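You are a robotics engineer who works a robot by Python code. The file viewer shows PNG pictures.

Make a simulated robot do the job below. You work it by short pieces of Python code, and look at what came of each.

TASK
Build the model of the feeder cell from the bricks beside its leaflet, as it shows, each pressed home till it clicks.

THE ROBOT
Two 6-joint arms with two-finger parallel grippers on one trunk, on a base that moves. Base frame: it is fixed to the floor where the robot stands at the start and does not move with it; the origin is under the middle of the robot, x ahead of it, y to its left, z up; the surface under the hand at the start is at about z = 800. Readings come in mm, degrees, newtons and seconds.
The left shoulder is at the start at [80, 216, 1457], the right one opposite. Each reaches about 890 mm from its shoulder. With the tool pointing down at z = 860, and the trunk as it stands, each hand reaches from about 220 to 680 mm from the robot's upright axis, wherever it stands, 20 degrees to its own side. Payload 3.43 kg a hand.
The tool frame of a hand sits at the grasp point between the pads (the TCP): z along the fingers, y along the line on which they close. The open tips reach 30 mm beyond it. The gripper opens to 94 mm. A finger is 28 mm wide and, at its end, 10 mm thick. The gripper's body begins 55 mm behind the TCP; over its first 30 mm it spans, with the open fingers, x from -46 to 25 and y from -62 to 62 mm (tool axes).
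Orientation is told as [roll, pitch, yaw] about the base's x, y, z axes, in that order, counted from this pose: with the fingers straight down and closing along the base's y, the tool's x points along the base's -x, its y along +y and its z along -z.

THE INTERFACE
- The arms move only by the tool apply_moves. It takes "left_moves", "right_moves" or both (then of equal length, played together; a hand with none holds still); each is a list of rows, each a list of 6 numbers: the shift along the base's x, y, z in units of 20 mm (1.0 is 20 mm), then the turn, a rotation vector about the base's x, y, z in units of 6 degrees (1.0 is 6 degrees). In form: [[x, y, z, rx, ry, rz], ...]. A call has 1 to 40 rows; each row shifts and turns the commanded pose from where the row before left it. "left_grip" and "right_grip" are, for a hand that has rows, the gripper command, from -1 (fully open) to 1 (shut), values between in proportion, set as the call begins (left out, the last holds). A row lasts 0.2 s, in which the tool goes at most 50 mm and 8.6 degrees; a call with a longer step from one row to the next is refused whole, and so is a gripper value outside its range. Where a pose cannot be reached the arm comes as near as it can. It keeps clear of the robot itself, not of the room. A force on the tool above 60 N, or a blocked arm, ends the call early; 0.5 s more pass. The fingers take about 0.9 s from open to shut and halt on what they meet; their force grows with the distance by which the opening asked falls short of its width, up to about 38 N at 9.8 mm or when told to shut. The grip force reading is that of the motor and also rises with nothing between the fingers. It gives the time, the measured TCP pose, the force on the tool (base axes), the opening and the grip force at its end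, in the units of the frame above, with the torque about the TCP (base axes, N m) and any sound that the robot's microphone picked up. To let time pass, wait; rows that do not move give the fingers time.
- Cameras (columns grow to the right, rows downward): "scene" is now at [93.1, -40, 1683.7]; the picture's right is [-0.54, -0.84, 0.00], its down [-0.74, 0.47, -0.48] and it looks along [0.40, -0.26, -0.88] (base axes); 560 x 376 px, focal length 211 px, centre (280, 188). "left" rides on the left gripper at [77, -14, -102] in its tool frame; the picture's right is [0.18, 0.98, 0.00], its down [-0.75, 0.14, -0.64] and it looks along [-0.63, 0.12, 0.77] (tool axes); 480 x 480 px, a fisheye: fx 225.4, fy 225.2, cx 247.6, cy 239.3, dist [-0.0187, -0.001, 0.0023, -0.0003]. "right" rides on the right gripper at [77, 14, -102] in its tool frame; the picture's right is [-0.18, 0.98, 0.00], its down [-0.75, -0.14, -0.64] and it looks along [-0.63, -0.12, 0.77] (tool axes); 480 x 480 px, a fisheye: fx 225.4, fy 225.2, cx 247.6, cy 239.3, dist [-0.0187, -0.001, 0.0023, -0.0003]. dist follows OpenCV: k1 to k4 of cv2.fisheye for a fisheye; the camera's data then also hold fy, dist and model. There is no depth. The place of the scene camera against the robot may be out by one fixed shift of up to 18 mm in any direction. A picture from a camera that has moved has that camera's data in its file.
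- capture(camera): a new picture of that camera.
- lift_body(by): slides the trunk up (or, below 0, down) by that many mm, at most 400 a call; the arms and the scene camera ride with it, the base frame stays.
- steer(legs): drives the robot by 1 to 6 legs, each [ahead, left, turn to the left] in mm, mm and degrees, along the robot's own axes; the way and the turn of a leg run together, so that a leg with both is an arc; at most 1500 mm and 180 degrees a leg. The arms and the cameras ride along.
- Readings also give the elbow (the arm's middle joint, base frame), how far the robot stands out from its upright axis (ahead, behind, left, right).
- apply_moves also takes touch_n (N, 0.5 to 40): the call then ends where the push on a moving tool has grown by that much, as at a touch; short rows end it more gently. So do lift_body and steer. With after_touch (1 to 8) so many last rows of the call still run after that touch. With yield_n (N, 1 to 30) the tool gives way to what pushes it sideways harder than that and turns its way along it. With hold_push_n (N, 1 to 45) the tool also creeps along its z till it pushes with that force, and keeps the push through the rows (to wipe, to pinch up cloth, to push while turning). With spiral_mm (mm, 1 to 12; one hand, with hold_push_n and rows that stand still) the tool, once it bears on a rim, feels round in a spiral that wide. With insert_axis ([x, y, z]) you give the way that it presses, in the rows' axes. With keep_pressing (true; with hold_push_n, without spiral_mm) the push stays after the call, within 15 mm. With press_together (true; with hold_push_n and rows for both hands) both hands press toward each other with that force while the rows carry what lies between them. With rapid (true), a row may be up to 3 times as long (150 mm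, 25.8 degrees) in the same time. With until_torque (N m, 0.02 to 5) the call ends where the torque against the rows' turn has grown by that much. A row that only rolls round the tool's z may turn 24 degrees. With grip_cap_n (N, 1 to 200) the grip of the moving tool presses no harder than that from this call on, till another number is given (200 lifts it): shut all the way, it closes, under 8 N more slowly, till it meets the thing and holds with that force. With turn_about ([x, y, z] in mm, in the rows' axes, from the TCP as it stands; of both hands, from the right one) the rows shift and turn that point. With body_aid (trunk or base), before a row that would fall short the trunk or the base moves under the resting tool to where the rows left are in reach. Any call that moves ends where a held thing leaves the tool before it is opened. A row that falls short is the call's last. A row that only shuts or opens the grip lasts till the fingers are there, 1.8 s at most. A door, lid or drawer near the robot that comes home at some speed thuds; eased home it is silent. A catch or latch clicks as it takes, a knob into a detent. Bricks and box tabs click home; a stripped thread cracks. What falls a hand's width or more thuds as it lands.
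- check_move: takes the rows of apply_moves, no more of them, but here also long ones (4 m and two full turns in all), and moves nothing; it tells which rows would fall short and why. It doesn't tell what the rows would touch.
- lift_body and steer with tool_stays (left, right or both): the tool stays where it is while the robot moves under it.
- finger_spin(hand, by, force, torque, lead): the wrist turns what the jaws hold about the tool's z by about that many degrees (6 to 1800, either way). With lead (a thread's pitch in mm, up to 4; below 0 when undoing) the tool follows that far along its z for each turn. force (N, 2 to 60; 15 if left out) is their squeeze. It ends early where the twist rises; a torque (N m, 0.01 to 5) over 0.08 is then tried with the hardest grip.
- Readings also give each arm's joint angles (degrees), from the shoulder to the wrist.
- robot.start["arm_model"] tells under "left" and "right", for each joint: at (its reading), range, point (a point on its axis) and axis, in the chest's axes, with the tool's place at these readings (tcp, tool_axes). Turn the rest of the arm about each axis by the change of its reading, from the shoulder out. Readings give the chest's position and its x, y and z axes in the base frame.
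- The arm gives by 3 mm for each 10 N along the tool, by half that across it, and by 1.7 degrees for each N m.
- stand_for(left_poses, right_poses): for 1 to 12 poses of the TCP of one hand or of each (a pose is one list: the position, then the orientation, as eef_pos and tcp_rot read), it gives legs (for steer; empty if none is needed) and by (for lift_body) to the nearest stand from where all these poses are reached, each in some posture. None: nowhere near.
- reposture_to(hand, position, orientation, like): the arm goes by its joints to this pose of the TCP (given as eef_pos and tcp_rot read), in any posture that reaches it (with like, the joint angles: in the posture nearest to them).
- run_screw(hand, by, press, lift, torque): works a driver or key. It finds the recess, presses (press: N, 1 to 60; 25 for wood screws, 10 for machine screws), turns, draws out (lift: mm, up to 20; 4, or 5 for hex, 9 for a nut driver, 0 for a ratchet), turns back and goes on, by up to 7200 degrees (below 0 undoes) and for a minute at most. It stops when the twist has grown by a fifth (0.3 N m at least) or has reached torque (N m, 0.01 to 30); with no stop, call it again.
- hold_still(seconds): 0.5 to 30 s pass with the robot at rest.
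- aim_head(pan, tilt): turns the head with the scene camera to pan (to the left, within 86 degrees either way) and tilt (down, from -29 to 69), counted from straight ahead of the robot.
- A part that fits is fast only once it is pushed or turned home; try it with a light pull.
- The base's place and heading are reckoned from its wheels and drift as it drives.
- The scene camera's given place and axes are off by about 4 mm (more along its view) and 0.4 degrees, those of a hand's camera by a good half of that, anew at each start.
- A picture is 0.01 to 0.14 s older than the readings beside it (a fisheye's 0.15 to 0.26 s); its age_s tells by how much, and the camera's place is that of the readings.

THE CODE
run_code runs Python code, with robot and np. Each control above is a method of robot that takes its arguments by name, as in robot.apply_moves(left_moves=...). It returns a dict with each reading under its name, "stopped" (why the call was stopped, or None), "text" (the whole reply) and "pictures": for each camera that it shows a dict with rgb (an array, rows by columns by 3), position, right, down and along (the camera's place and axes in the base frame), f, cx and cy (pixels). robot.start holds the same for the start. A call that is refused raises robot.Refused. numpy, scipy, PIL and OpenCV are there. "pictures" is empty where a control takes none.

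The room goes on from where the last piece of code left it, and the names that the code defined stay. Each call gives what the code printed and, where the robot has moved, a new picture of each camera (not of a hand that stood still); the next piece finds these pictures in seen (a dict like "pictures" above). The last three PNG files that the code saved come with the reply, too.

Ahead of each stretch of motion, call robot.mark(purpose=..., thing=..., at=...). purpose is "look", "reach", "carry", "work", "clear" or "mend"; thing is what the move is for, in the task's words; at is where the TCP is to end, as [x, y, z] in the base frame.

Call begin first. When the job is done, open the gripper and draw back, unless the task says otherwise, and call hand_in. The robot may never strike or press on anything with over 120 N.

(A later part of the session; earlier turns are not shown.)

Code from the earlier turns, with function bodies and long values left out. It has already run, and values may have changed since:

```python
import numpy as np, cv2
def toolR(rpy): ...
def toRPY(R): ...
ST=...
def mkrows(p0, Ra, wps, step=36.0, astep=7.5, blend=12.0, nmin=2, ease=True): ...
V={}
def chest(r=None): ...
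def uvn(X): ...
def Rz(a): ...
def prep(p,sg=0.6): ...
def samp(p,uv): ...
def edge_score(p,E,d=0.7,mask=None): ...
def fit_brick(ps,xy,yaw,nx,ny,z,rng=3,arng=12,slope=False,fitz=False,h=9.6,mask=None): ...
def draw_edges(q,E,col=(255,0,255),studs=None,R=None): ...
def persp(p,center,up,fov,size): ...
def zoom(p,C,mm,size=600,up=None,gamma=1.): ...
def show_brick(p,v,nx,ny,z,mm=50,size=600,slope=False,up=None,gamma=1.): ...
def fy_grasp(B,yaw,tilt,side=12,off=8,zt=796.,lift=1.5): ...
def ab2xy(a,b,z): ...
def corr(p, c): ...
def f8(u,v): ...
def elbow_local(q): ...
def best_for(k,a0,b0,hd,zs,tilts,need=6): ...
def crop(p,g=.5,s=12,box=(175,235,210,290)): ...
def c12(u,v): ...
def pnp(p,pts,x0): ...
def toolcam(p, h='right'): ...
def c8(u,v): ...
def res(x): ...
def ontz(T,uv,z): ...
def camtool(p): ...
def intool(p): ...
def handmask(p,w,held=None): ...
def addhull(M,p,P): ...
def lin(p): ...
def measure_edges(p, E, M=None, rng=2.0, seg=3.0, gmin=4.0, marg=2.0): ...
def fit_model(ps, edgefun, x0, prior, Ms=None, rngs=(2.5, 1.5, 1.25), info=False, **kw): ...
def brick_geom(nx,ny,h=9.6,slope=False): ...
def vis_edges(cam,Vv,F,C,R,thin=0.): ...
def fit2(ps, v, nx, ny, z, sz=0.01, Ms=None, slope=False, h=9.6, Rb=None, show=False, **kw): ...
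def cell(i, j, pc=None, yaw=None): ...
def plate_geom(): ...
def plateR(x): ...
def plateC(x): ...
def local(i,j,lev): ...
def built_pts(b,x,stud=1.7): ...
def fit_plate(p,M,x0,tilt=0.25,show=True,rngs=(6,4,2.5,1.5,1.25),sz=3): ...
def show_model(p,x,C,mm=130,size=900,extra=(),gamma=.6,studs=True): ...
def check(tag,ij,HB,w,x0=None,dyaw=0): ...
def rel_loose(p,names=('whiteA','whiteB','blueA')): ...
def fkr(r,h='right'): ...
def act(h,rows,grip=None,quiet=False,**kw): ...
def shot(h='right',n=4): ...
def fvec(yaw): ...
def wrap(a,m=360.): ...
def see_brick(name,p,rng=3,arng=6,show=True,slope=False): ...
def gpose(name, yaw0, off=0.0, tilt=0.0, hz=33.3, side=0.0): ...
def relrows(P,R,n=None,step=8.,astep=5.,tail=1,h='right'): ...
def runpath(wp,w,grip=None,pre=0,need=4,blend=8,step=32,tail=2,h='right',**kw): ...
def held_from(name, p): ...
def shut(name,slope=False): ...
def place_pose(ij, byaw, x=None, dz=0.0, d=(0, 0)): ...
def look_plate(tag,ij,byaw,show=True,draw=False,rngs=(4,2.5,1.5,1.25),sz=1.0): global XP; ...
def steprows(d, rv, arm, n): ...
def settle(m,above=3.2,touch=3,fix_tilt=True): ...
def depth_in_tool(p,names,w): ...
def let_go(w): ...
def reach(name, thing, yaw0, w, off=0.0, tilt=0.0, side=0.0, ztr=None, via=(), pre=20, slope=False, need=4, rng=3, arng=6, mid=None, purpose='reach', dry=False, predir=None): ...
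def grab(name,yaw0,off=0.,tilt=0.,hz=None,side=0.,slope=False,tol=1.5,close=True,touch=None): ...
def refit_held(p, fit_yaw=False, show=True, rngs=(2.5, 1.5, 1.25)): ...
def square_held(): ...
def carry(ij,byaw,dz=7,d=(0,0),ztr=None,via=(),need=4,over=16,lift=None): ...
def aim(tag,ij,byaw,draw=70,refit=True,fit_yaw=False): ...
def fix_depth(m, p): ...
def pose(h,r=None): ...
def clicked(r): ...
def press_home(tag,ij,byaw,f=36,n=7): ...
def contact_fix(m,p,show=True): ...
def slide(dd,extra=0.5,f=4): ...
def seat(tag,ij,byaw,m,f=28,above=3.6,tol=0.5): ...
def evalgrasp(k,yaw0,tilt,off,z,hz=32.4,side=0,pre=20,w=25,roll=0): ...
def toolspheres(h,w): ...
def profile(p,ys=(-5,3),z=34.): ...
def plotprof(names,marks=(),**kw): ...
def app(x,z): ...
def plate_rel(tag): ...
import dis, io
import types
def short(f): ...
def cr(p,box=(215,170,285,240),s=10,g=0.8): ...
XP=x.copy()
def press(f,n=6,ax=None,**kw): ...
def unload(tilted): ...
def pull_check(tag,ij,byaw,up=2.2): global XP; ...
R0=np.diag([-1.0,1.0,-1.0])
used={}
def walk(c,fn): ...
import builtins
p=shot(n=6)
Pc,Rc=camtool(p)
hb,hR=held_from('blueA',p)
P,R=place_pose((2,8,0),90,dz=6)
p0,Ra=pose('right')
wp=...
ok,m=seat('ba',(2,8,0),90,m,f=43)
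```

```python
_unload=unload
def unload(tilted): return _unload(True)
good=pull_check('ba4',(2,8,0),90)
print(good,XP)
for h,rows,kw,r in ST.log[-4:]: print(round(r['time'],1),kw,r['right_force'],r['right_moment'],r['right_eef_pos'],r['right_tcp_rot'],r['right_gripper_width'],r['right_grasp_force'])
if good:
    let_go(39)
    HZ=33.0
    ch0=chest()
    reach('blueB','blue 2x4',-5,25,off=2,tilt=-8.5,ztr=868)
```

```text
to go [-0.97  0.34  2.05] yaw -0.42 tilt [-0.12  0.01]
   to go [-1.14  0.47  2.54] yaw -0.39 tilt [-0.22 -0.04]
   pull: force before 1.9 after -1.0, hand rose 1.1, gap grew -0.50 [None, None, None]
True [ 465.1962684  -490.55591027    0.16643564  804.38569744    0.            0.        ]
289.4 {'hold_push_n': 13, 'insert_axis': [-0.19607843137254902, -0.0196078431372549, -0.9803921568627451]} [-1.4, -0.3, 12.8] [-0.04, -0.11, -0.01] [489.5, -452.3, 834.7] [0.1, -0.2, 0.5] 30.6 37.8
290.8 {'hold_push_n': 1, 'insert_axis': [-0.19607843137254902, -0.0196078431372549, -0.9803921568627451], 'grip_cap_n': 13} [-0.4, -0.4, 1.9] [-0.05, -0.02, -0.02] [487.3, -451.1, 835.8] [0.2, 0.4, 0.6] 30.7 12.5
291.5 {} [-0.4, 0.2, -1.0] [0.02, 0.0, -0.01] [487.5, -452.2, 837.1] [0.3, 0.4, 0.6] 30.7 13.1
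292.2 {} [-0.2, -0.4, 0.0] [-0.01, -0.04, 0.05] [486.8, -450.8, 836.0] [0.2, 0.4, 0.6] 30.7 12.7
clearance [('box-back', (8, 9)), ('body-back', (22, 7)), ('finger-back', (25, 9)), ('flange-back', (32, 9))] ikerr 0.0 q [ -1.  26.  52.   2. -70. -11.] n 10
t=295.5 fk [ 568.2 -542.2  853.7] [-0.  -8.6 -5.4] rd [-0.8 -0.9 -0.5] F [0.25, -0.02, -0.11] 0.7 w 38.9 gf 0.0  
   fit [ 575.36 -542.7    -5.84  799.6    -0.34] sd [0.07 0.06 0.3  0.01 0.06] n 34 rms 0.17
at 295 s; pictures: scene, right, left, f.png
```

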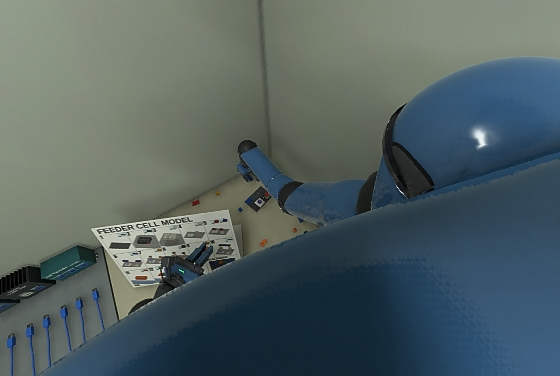

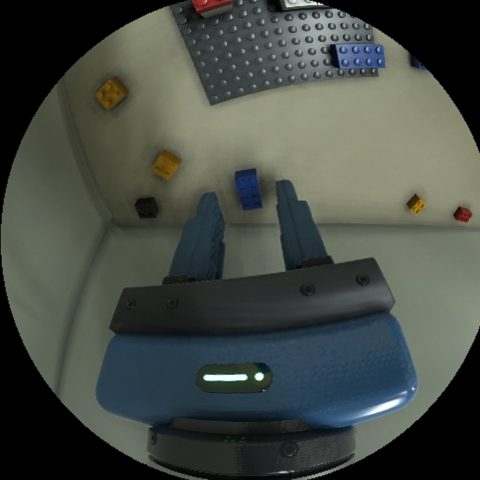

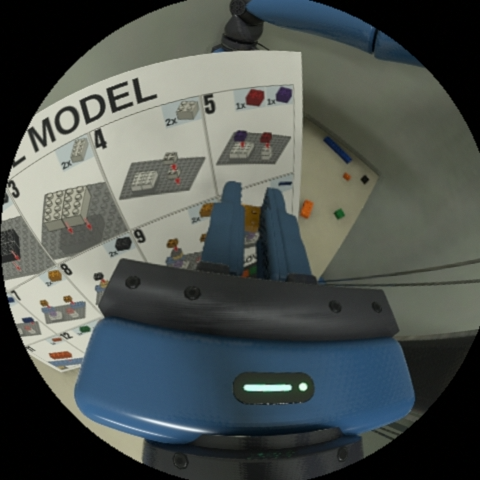

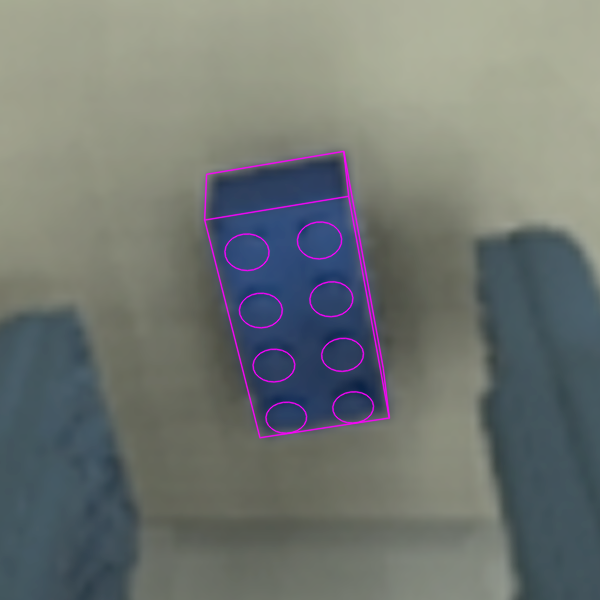

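```python
p=V['blueB_far']
for k in ('yel2','k2B','yel1','yel3'): print(k,end=''); see_brick(k,p,rng=2,arng=4)
H=grab('blueB',-5,off=1,tilt=-8.5,hz=33.6,tol=2.5)
if H:
    square_held(); print(H['hb'])
    for by in (90,-90): P,R=place_pose((12,8,0),by); print(by,P,toRPY(R))
```

```text
yel2   fit [ 533.91 -592.85  -57.01  799.6    -0.12] sd [0.08 0.08 0.75 0.01 0.07] n 24 rms 0.08
k2B   fit [ 564.28 -630.24  -15.95  799.6    -0.31] sd [0.09 0.09 0.9  0.01 0.06] n 29 rms 0.15
yel1   fit [ 467.02 -603.15   12.19  799.6    -0.16] sd [0.07 0.08 0.85 0.01 0.08] n 24 rms 0.11
yel3   fit [ 629.27 -383.5   -36.92  799.6    -0.67] sd [0.15 0.13 1.43 0.01 0.08] n 24 rms 0.28
t=298.0 fk [ 571.5 -542.   835.1] [ 0.  -8.5 -5.8] rd [ 0.1 -0.5 -0.4] F [0.1, -0.17, -0.33] 1.0 w 26.6 gf 0.0  
   fit [ 577.   -541.84   -5.29  799.6    -0.14] sd [0.08 0.07 0.33 0.01 0.07] n 34 rms 0.35
   brick in tool [-0.13  0.67 35.86] yaw off 0.46
t=299.8 fk [ 570.9 -542.8  835.9] [-0.  -8.5 -5.7] rd [-0.1 -0.5 -0.3] F [-0.1, -0.07, 0.51] 1.7 w 15.5 gf 7.8  
   fit [ 575.85 -543.23   -7.07  799.6    -0.48] sd [0.58 4.97 1.26 0.01 0.13] n 9 rms 0.09
   held [ 0.46  0.04 36.63] yaw off -1.33
[ 0.45825676 -0.18       36.62999793]
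90 [ 489.14680561 -535.45886705  840.67953415] [ 0.         -8.517846   90.16643564]
-90 [ 489.47791633 -525.51318337  840.67953415] [  0.          -8.517846   -89.83356436]
at 300 s; pictures: scene, right, g.png
```

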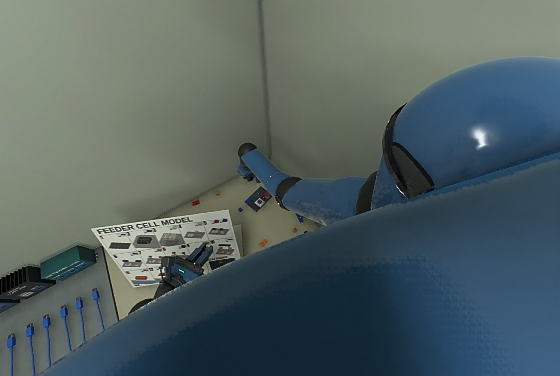

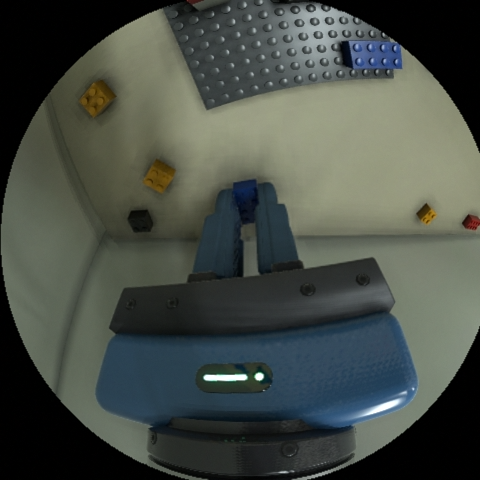

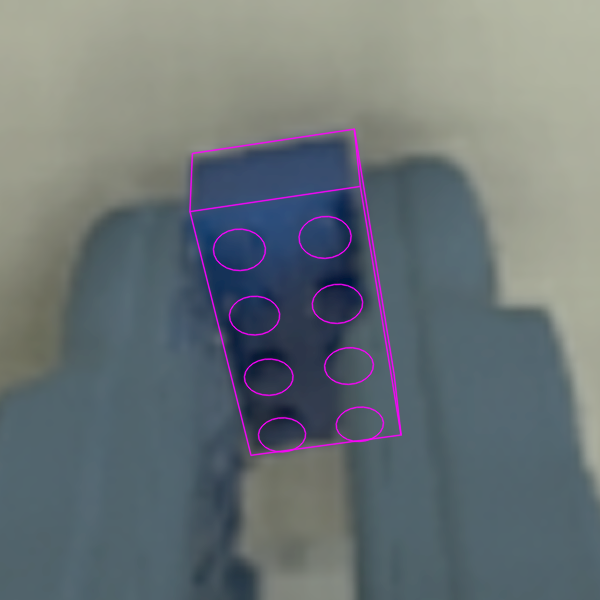

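```python
ST.held['hb']=np.array([0.2,-0.18,36.25])
P,R=place_pose((12,8,0),-90,dz=6)
p0,Ra=pose('right')
robot.mark(purpose='carry',thing='blue 2x4',at=list(place_pose((12,8,0),-90)[0]))
wp=[(p0+[-8,2,20],Ra),(np.array([535,-533,860.]),toolR([0,-8.5,-35])),(P+[5,0,11],R),(P,R)]
runpath(wp,15,grip=1,grip_cap_n=200,pre=1,blend=8)
m=aim('bb1',(12,8,0),-90,draw=90)
```

```text
clearance [('box-back', (6, 0)), ('body-back', (20, 0)), ('finger-back', (25, 0)), ('flange-back', (29, 0))] ikerr 0.0 q [ -5.  15.  68.  -8. -81.  79.] n 17
t=303.3 fk [ 488.8 -524.7  845. ] [ -0.   -8.5 -89.9] rd [-0.1 -0.3 -0.1] F [0.07, -0.29, -0.3] 0.4 w 14.9 gf 38.3  
   held refit [ 0.61  0.   -0.39] sd [0.09 0.01 0.11] n 15 rms 0.11
   plate [ 465.44 -491.23    0.19  803.1     0.44    0.14   -0.17] sd [0.15 0.19 0.05 0.62 0.15 0.25 0.26] n 58 rms 0.10
   to go [ 0.95 -1.9  -6.38] yaw 0.13 tilt [ 0.02 -0.03]
at 303 s; pictures: scene, right, m.png
```

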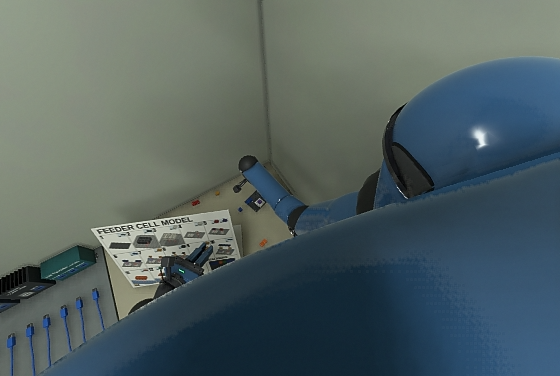

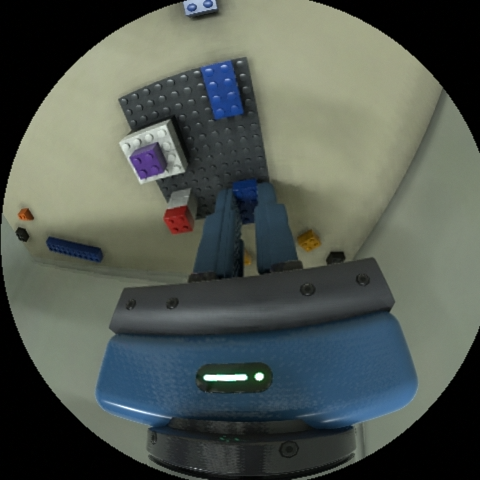

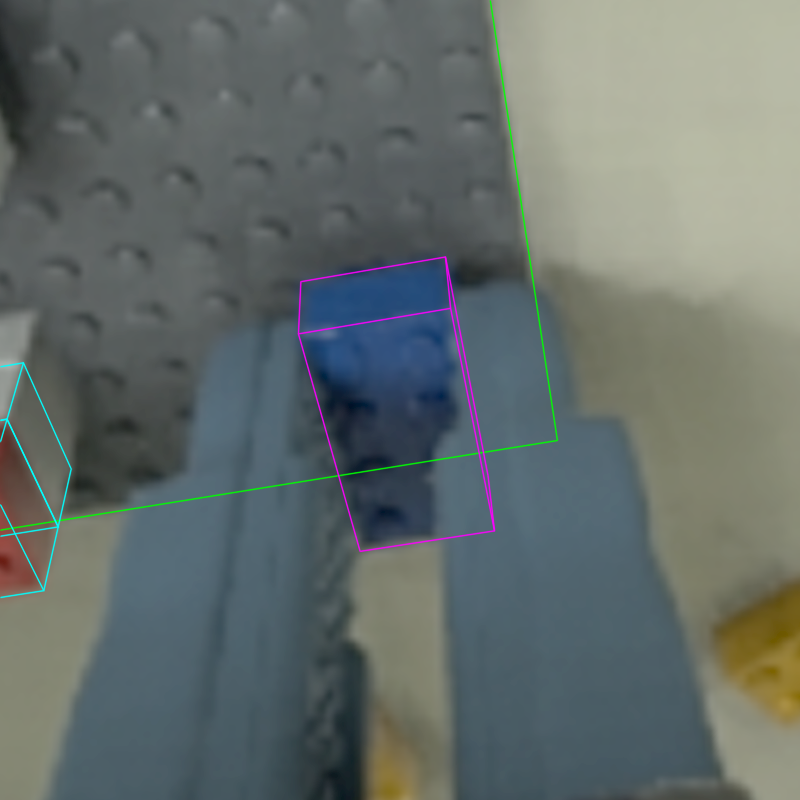

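```python
ok,m=seat('bb',(12,8,0),-90,m,f=43)
print(ok)
```

```text
t=305.2 fk [ 492.  -526.4  841.1] [ -0.1  -8.5 -89.9] rd [ 0.5 -0.1  0.1] F [0.9, 0.9, 0.8] 0.8 w 14.9 gf 38.2  stopped in row 7 (right hand): the force on the tool changed by as much as was asked; the commanded pose now lies on the row's line, as far along as t
   to go [-1.74  0.05 -2.63] yaw 0.04 tilt [ 0.01 -0.1 ]
   if on the studs: [-1.64  0.77 -1.7 ]
t=307.4 fk [ 488.4 -525.6  840.6] [  0.   -8.6 -89.9] rd [-0.2 -0.6  0.3] F [0.7, -0.73, 3.28] 2.7 w 14.9 gf 37.6  
   to go [ 0.08 -0.75 -1.89] yaw -0.08 tilt [0.08 0.01]
   sank 0.74
t=309.1 fk [ 487.5 -525.1  838.7] [  0.9  -9.3 -90. ] rd [-0.4 -0.3 -0.3] F [-2.19, 0.17, 33.3] 44.2 w 14.9 gf 38.2 HEARD click 
   moment [-0.1, 0.08, 0.02]
   to go [-0.02 -0.64 -0.19] yaw -0.06 tilt [0.8  0.89]
True
at 309 s; pictures: scene, right, left, m.png
```

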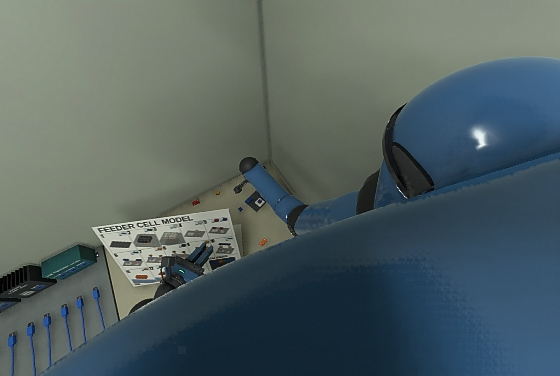

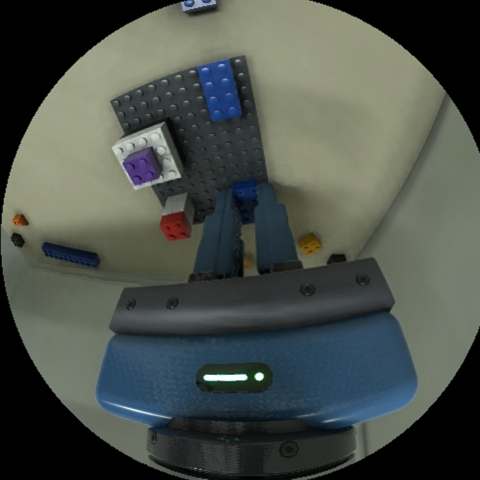

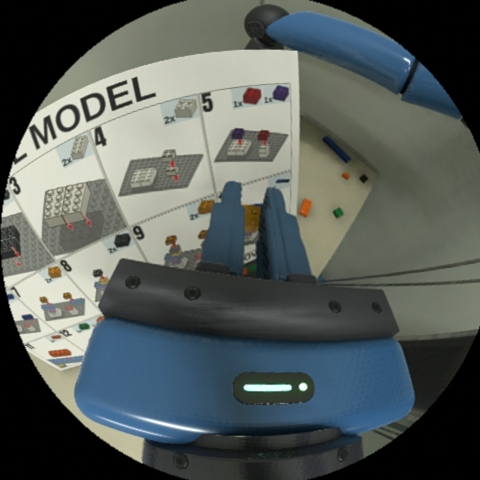

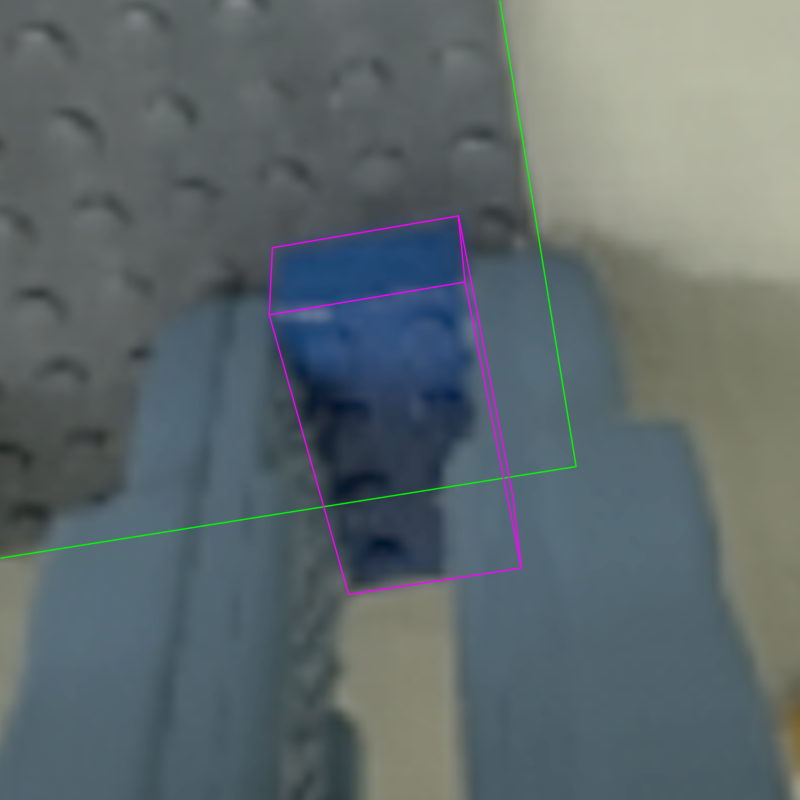

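```python
good=pull_check('bb4',(12,8,0),-90)
print(good,XP)
ch0=chest()
for k,y0 in (('yel1',-78),('yel1',-168),('yel2',-57),('yel2',-147),('yel2',33)):
    for tilt,off in ((0,0),(0,3),(-3,2),(-5,0),(-6,2)): print(k,y0,tilt,off,evalgrasp(k,y0,tilt,off,ch0[0][2],hz=33))
```

```text
to go [ 0.09 -0.71  0.09] yaw -0.07 tilt [0.07 0.01]
   to go [ 0.18 -0.64  0.42] yaw -0.05 tilt [0.07 0.  ]
   pull: force before -0.1 after 0.4, hand rose 1.0, gap grew -0.32 [None, None, None]
True [ 463.60953082 -491.82417572    0.04114183  803.62500339    0.            0.        ]
yel1 -78 0 0 (0.0028493794017721953, [(3, 'box-right'), (6, 'body-right'), (17, 'fore-right')], 61)
yel1 -78 0 3 (0.002688997208717893, [(5, 'box-right'), (9, 'body-right'), (20, 'fore-right')], 62)
yel1 -78 -3 2 (0.0023094155900387995, [(8, 'box-right'), (12, 'body-right'), (27, 'flange-right')], 64)
yel1 -78 -5 0 (0.002192305957333389, [(9, 'box-right'), (13, 'body-right'), (30, 'finger-right')], 65)
yel1 -78 -6 2 (0.0020598931176818566, [(12, 'box-right'), (16, 'body-right'), (32, 'finger-right')], 66)
yel1 -168 0 0 (0.0028562190263867887, [(-5, 'body-right'), (13, 'box-right'), (17, 'fore-right')], 61)
yel1 -168 0 3 (0.0025321712411454276, [(-3, 'body-right'), (14, 'box-right'), (18, 'fore-right')], 61)
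yel1 -168 -3 2 (0.0020545198736813485, [(-2, 'body-right'), (16, 'box-right'), (16, 'cam-back')], 58)
yel1 -168 -5 0 (0.0019450638129254664, [(-1, 'body-right'), (14, 'cam-back'), (16, 'box-right')], 56)
yel1 -168 -6 2 (0.0017443101152110072, [(1, 'body-right'), (10, 'cam-back'), (18, 'box-right')], 55)
yel2 -57 0 0 (0.003928362562647265, [(15, 'body-back'), (19, 'box-back'), (26, 'body-right')], 39)
yel2 -57 0 3 (0.0030083329274068317, [(17, 'body-back'), (21, 'box-back'), (28, 'body-right')], 40)
yel2 -57 -3 2 (0.0013230283916725852, [(20, 'body-back'), (24, 'box-back'), (30, 'body-right')], 45)
yel2 -57 -5 0 (0.0009888936212724786, [(20, 'body-back'), (25, 'box-back'), (31, 'body-right')], 47)
yel2 -57 -6 2 (0.0007219056382097584, [(23, 'body-back'), (28, 'box-back'), (33, 'body-right')], 49)
yel2 -147 0 0 (0.003980152929638291, [(-22, 'cam-back'), (12, 'body-back'), (29, 'body-right')], 39)
yel2 -147 0 3 (0.0042767357163520595, [(-24, 'cam-back'), (10, 'body-back'), (30, 'fore-back')], 38)
yel2 -147 -3 2 (0.008498118016927854, [(-28, 'cam-back'), (7, 'body-back'), (22, 'fore-back')], 34)
yel2 -147 -5 0 (0.016152179184504355, [(-30, 'cam-back'), (6, 'body-back'), (18, 'fore-back')], 31)
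yel2 -147 -6 2 (0.03488049241471355, [(-33, 'cam-back'), (4, 'body-back'), (14, 'fore-back')], 28)
yel2 33 0 0 (0.003917521712140246, [(3, 'cam-right'), (12, 'body-back'), (22, 'box-back')], 39)
yel2 33 0 3 (0.0037176115683197064, [(1, 'cam-right'), (14, 'body-back'), (24, 'box-back')], 40)
yel2 33 -3 2 (0.002802172758112678, [(-4, 'cam-right'), (16, 'body-back'), (23, 'body-right')], 43)
yel2 33 -5 0 (0.0026177722678512446, [(-6, 'cam-right'), (17, 'body-back'), (22, 'body-right')], 45)
yel2 33 -6 2 (0.002014453226662325, [(-9, 'cam-right'), (18, 'body-right'), (19, 'body-back')], 46)
at 312 s; pictures: scene, left
```

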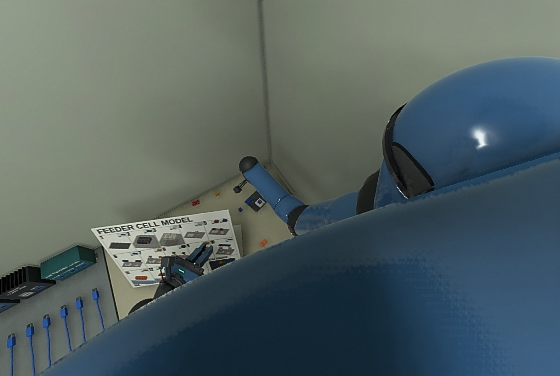

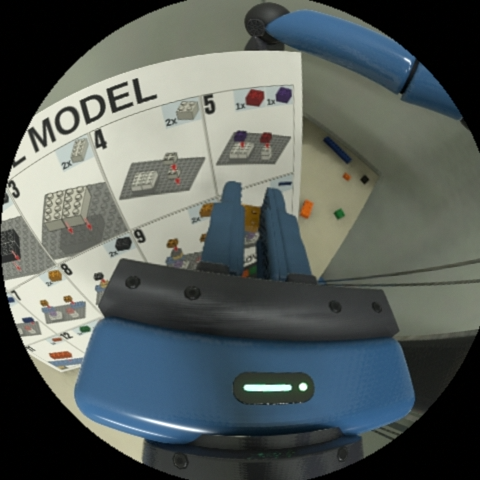

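```python
let_go(24)
HZ=32.8
reach('yel1','yellow 2x2',-78,24,off=2,tilt=-3,ztr=868)
H=grab('yel1',-78,off=2,tilt=-3,hz=32.8,tol=3)
if H:
    square_held(); print(H['hb'])
    P,R=place_pose((11,8,1),-90); print(P,toRPY(R))
```

```text
clearance [('box-right', (8, 5)), ('body-right', (12, 5)), ('flange-right', (27, 5)), ('fore-right', (30, 7))] ikerr 0.0 q [  8.  16.  69.  -2. -83.  54.] n 8
t=315.0 fk [ 467.3 -600.3  852.5] [  0.3  -3.  -77.6] rd [ 0.1  0.6 -0.2] F [0.02, -0.16, -0.21] 0.2 w 24.2 gf 0.1  
   fit [ 467.85 -604.04   12.93  799.6    -0.03] sd [0.08 0.08 0.7  0.01 0.07] n 24 rms 0.23
t=316.7 fk [ 466.5 -600.2  832.7] [  0.2  -3.  -77.1] rd [ 0.1  1.1 -1. ] F [-0.03, 0.25, 0.51] -0.2 w 24.2 gf 0.1  
   fit [ 468.06 -603.5    12.58  799.6    -0.07] sd [0.08 0.1  0.75 0.01 0.09] n 24 rms 0.27
   brick in tool [-1.86  0.71 33.25] yaw off -0.31
t=318.5 fk [ 466.5 -599.6  832.8] [  0.1  -3.  -77.1] rd [ 0.2  0.7 -0.9] F [0.13, -0.09, 0.21] 0.9 w 15.3 gf 7.3  
   fit [ 467.31 -602.92   14.51  799.6    -0.3 ] sd [4.85 1.25 2.82 0.01 0.21] n 6 rms 0.16
   held [-1.67 -0.03 33.35] yaw off 1.62
[-1.6691923  -0.18       33.34920063]
[ 491.03356596 -523.9844919   846.4423035 ] [   0.           -2.98045333 -179.95885817]
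at 319 s; pictures: scene, right, f.png, g.png
```

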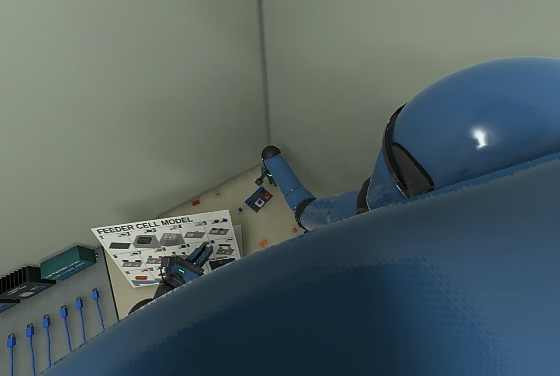

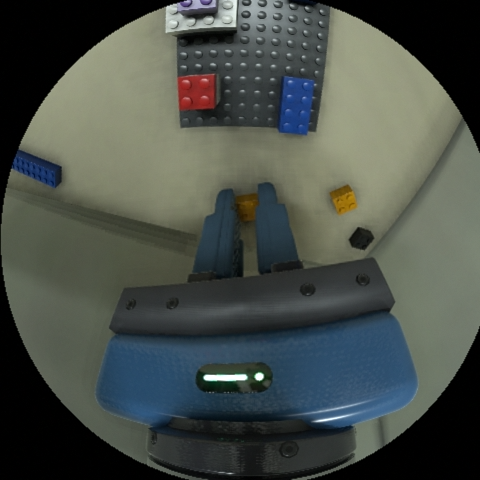

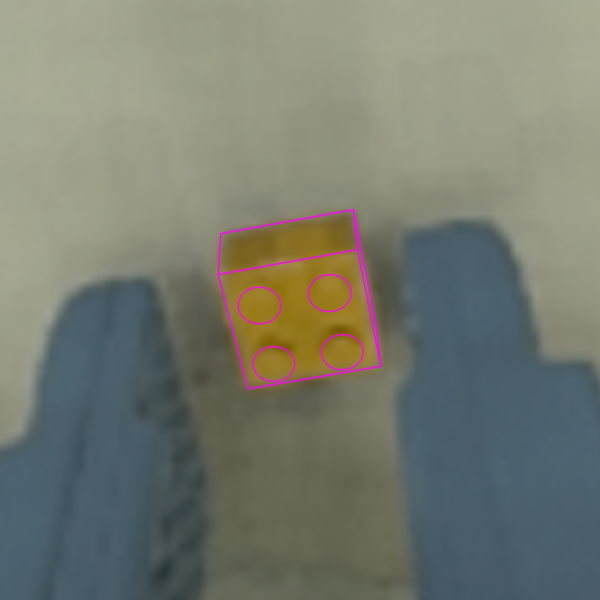

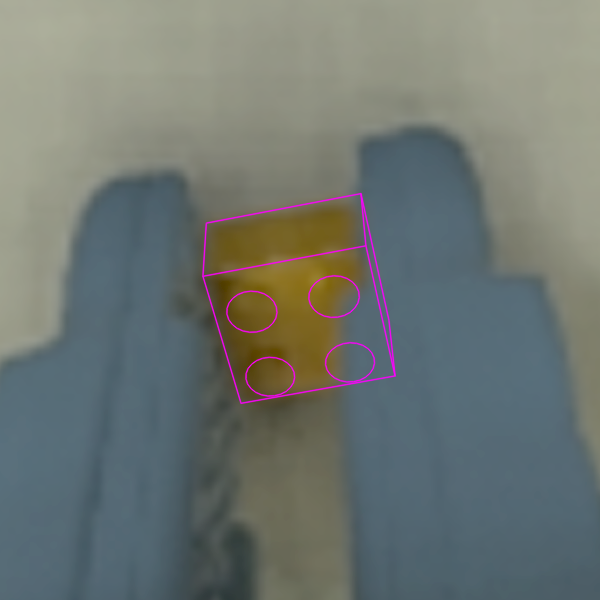

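```python
print(toRPY(place_pose((11,8,1),0)[1]))
carry((11,8,1),0,dz=6,over=10,lift=(2,8,26))
m=aim('y11',(11,8,1),0,draw=80)
```

```text
[  0.          -2.98045333 -89.95885817]
clearance [('box-right', (8, 0)), ('body-right', (12, 0)), ('flange-right', (27, 0)), ('fore-right', (30, 0))] ikerr 0.0 q [ -3.  15.  70.  -3. -84.  77.] n 9
t=320.4 fk [ 487.6 -520.6  852.8] [ -0.   -2.9 -89.9] rd [-0.2  0.7 -0.5] F [0.16, 0.33, 0.04] -0.4 w 14.6 gf 38.2  
   held refit [-0.81  0.    0.88] sd [0.07 0.01 0.09] n 12 rms 0.19
   plate [ 464.71 -491.07    0.12  803.05    0.47    0.11   -0.06] sd [0.14 0.16 0.06 0.65 0.17 0.25 0.23] n 56 rms 0.08
   to go [ 1.42  1.65 -7.19] yaw 0.00 tilt [-0.09 -0.05]
at 320 s; pictures: scene, right, m.png
```

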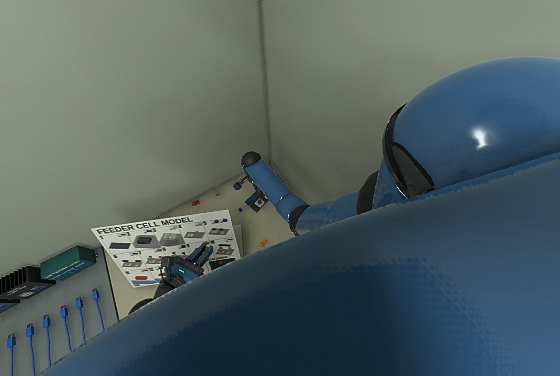

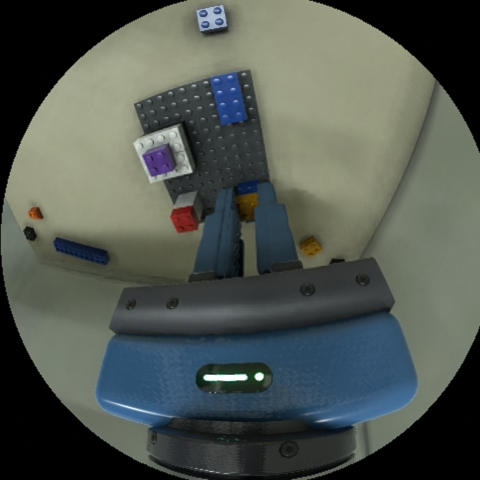

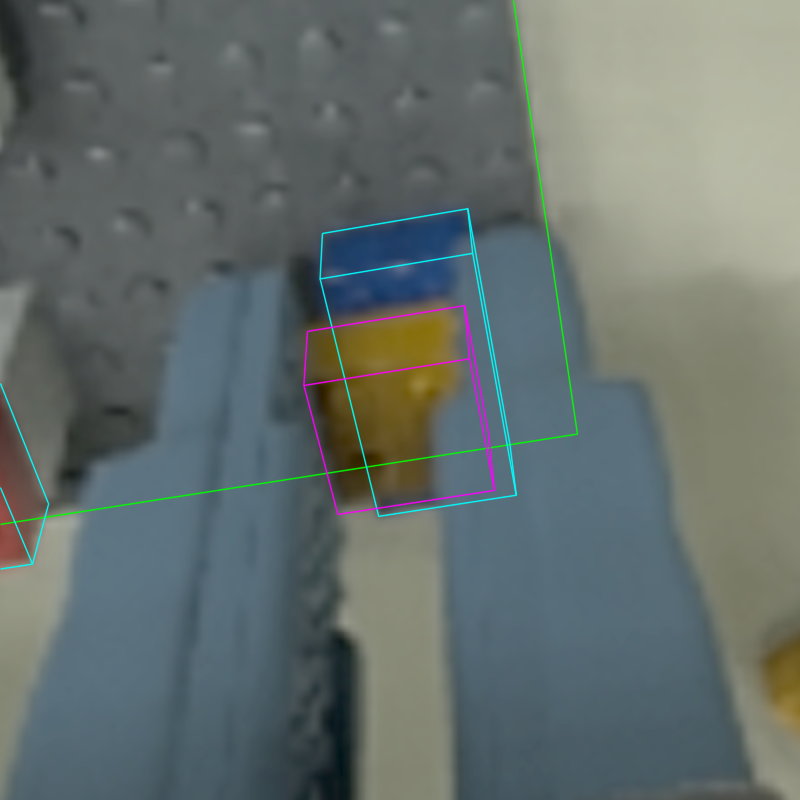

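```python
print(ST.held['hb']); ST.held['hb']=np.array([-1.72,-0.18,33.3])
m=aim('y11',(11,8,1),0,draw=60,refit=False)
import shutil; shutil.copy('m.png','m0.png')
ok,m=seat('y1',(11,8,1),0,m,f=43)
print(ok)
```

```text
[-2.47892111 -0.18       33.39135972]
   plate [ 464.71 -491.07    0.12  803.04    0.47    0.11   -0.06] sd [0.14 0.16 0.06 0.65 0.17 0.25 0.23] n 56 rms 0.08
   to go [ 1.42  0.88 -7.25] yaw 0.00 tilt [-0.09 -0.05]
t=322.1 fk [ 488.2 -520.9  847.7] [ -0.1  -2.9 -89.9] rd [-0.5  0.9 -0.3] F [-0.7, 0.6, 1.2] 1.2 w 14.6 gf 38.0  stopped in row 6 (right hand): the force on the tool changed by as much as was asked; the commanded pose now lies on the row's line, as far along as t
   to go [-0.36  0.4  -2.24] yaw -0.07 tilt [-0.05 -0.1 ]
   if on the studs: [-0.3   0.75 -1.7 ]
t=323.8 fk [ 487.8 -519.9  847. ] [ -0.1  -2.9 -89.9] rd [0.6 0.6 0.1] F [0.42, -1.03, 3.79] 3.6 w 14.6 gf 38.0  
   to go [-0.29  0.15 -1.78] yaw -0.04 tilt [-0.07 -0.14]
   sank 0.46
t=325.4 fk [ 487.1 -519.3  844.6] [  0.6  -3.6 -89.9] rd [0.9 1.3 0.8] F [-1.9, -0.15, 32.91] 45.0 w 14.6 gf 38.2 HEARD click 
   moment [-0.13, 0.16, -0.01]
   to go [ 0.03 -0.39  0.48] yaw 0.03 tilt [0.63 0.61]
True
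at 325 s; pictures: scene, right, left, m0.png, m.png
```

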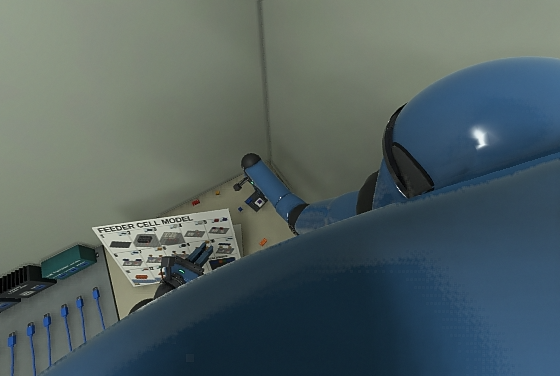

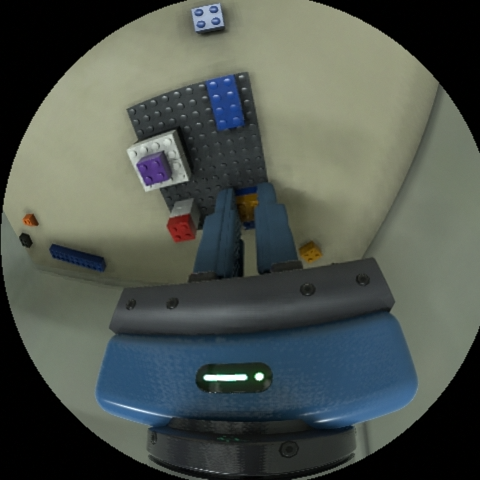

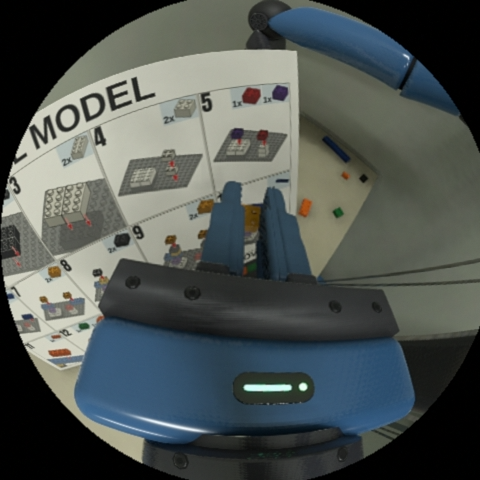

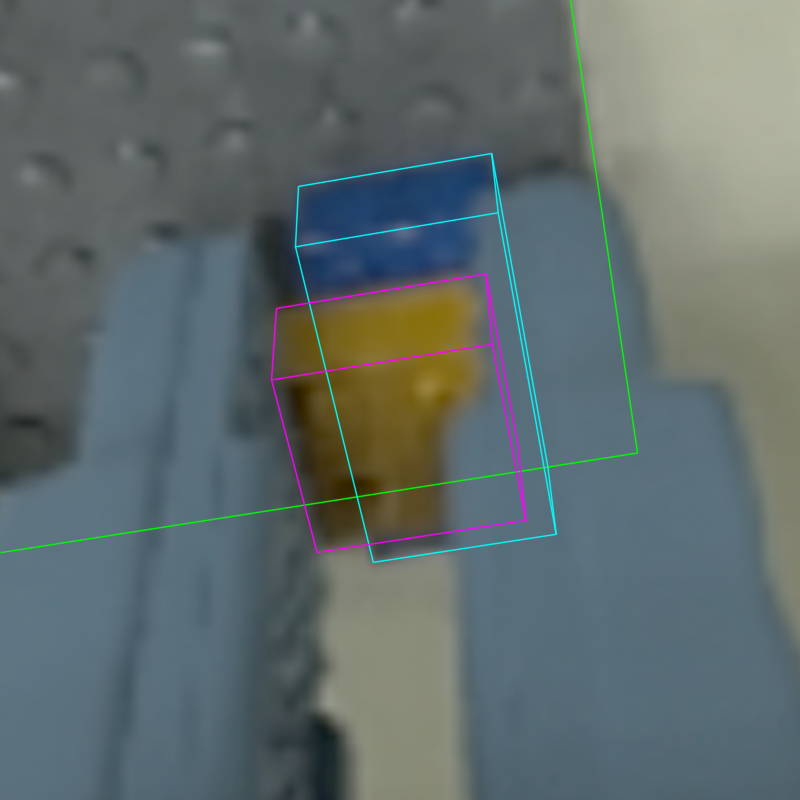

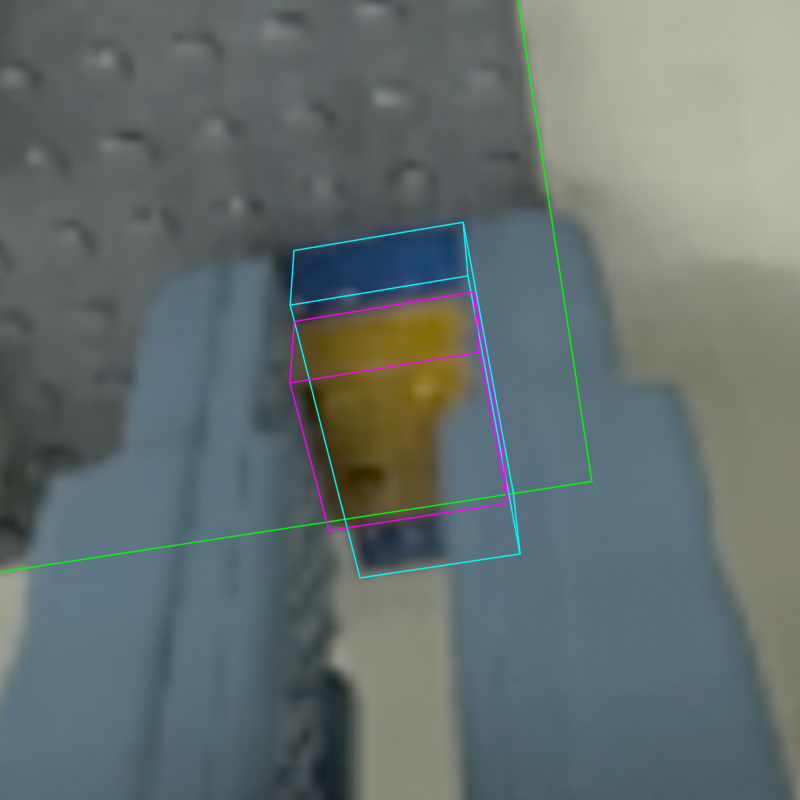

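```python
good=pull_check('y14',(11,8,1),0)
print(good,XP)
ch0=chest(); print(ch0[0])
p0,Ra=pose('right')
for tilt,off in ((-12,2),(-14,2),(-16,2)):
    print(tilt,off,[evalgrasp('yel3',-38,tilt,off,z_,hz=31.7) for z_ in (1445,1464)])
    P,R=gpose('yel3',-38,off,tilt,31.7,0)
    rows=mkrows(p0,Ra,[(p0+[0,0,28],Ra),(P+[-6,-4,40],R),(P+[0,0,20],R),(P,R)],32,7.8,8)
    print('     ',np.round(P,1),len(rows),robot.check_move(right_moves=rows)['text'][:130])
```

```text
to go [-0.01 -0.48  0.21] yaw 0.01 tilt [-0.01 -0.04]
   to go [ 0.05 -0.46  0.36] yaw 0.01 tilt [-0.04  0.  ]
   pull: force before 1.1 after 0.8, hand rose 1.7, gap grew -0.15 [None, None, None]
True [ 462.49851139 -490.69326495    0.12124115  803.16848498    0.            0.        ]
[  41.4 -176.3 1464.8]
-12 2 [(0.030309115222291592, [(3, 'box-back'), (11, 'body-back'), (15, 'finger-back')], 32), (2.3416081949945178, [(3, 'box-back'), (11, 'body-back'), (15, 'finger-back')], 15)]
      [ 622.7 -378.6  833.6] 12 right hand would fall short: row 12 (row 12: the arm is stretched; short by 4.0 mm and 0.0 degrees; the last pose is in reach with
-14 2 [(0.02241982293221319, [(6, 'box-back'), (10, 'fore-leaf'), (14, 'body-back')], 35), (0.030617115354561682, [(6, 'box-back'), (14, 'body-back'), (15, 'finger-back')], 21)]
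      [ 621.9 -377.9  833.8] 12 every row is in reach
-16 2 [(0.022143990232229713, [(3, 'fore-leaf'), (9, 'box-back'), (15, 'finger-back')], 38), (0.02116925327128158, [(9, 'box-back'), (15, 'finger-back'), (16, 'body-back')], 27)]
      [ 621.1 -377.3  834. ] 12 every row is in reach
at 329 s; pictures: scene, left
```

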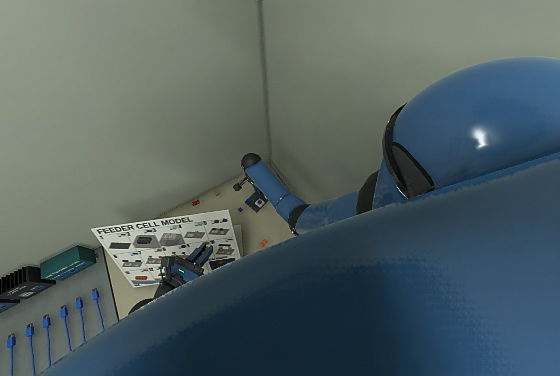

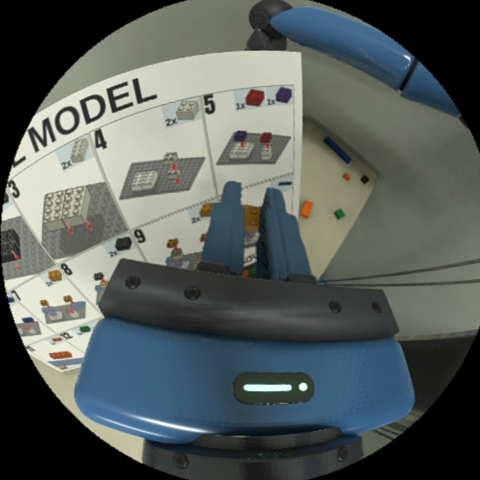

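```python
let_go(24)
HZ=31.7
reach('yel3','yellow 2x2',-38,24,off=1.5,tilt=-14.5,ztr=872)
P,R=gpose('yel3',-38,1.5,-14.5,31.7,0); t_=robot.check_move(right_moves=relrows(P,R))['text']; print(t_[:100])
if 'every row' in t_:
    H=grab('yel3',-38,off=1.5,tilt=-14.5,hz=31.7,tol=3)
    if H:
        square_held(); print(H['hb'])
        for by in (0,90): P,R=place_pose((3,8,1),by); print(by,P,toRPY(R))
```

```text
clearance [('box-back', (6, 10)), ('body-back', (14, 12)), ('finger-back', (15, 12)), ('fore-leaf', (23, 8))] ikerr 0.0 q [-23.  35.  36. -11. -61.  48.] n 13
t=332.7 fk [ 621.1 -378.   852.4] [  0.3 -14.5 -37.3] rd [ 0.5 -0.2 -0.7] F [0.06, 0.15, -0.34] 0.5 w 23.8 gf 0.1  
   fit [ 629.9  -382.91  -39.5   799.6    -0.14] sd [0.13 0.12 1.05 0.01 0.1 ] n 24 rms 0.13
every row is in reach
t=334.1 fk [ 623.5 -376.2  834.2] [ -0.1 -14.5 -39.5] rd [ 0.5  1.  -1.6] F [0.15, 0.06, 0.24] 0.6 w 23.8 gf 0.0  
   fit [ 631.11 -382.6   -40.01  799.6    -0.19] sd [0.13 0.1  0.92 0.01 0.12] n 24 rms 0.36
   brick in tool [-1.01 -0.06 35.98] yaw off -0.55
t=335.9 fk [ 623.1 -376.   833.8] [ -0.2 -14.4 -39.5] rd [ 0.8  1.  -1.3] F [0.11, 0.0, -0.01] -0.8 w 15.3 gf 5.3  
   fit [ 630.89 -382.49  -35.93  799.6    -0.13] sd [2.95 4.05 6.2  0.01 0.24] n 5 rms 0.10
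   held [-1.33 -0.   35.64] yaw off 3.55
[-1.33136578 -0.18       35.63581798]
0 [ 476.28506283 -458.48401973  846.95556561] [ -0.         -14.38913426   0.12124115]
90 [ 486.27221235 -468.78823231  846.95556561] [  0.         -14.38913426  90.12124115]
at 336 s; pictures: scene, right, f.png, g.png
```

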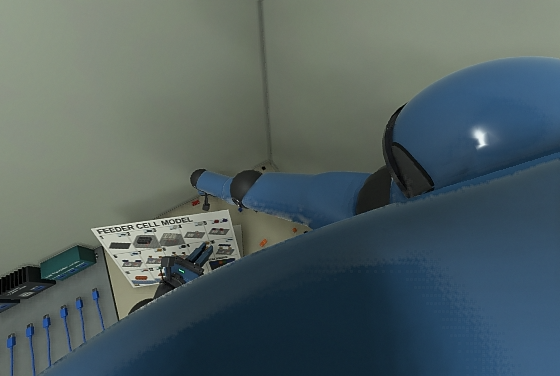

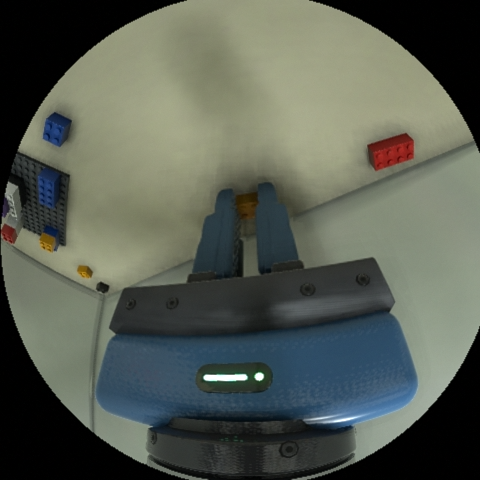

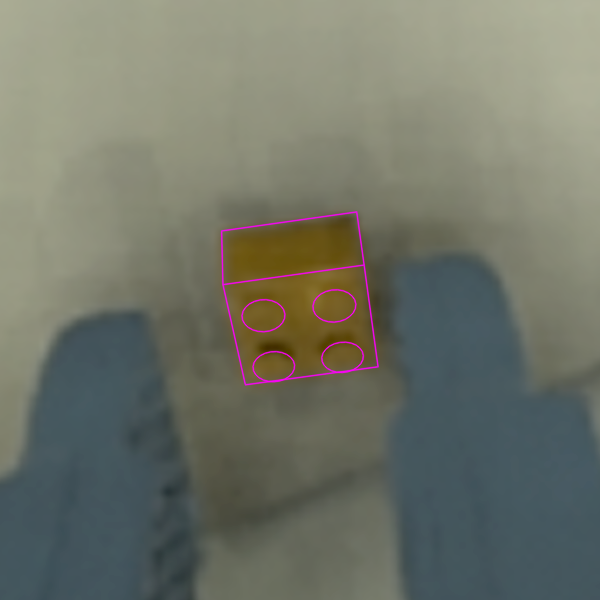

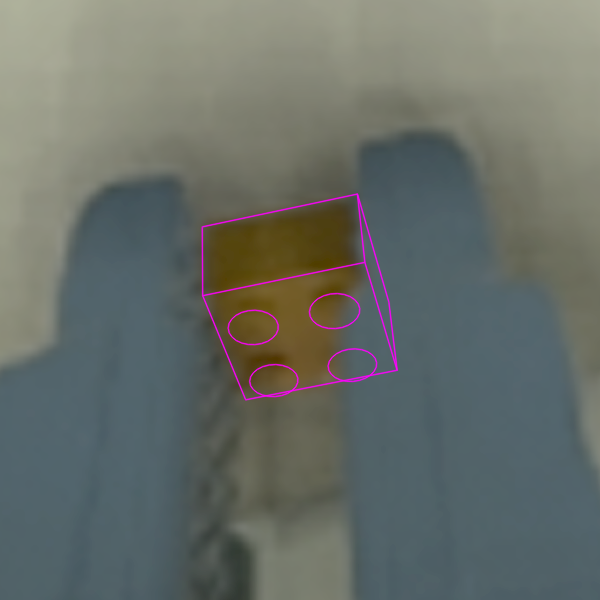

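```python
ST.held['hb']=np.array([-1.15,-0.18,35.85])
carry((3,8,1),0,dz=6,over=10,lift=(-12,-6,24))
m=aim('y31',(3,8,1),0,draw=60,refit=False)
print(refit_held(V['y31'])[1])
```

```text
clearance [('box-back', (6, 0)), ('fore-leaf', (10, 3)), ('body-back', (12, 0)), ('finger-back', (16, 0))] ikerr 0.7 q [ -8.   3.  84.   2. -73.  -9.] n 12
t=338.4 fk [ 476.8 -459.5  854. ] [  0.1 -14.3   0.1] rd [ 0.2 -0.2 -0.8] F [-0.21, -0.35, -0.28] -1.0 w 14.7 gf 37.7  
   plate [ 464.23 -491.65    0.29  802.62   -0.19    0.57   -0.05] sd [0.3  0.11 0.08 0.5  0.21 0.16 0.21] n 62 rms 0.10
   to go [ 1.41  0.17 -7.7 ] yaw 0.13 tilt [-0.05 -0.06]
   held refit [-0.19  0.   -0.09] sd [0.11 0.01 0.1 ] n 11 rms 0.09
[-0.189837    0.00002897 -0.08855068]
at 338 s; pictures: scene, right, m.png
```

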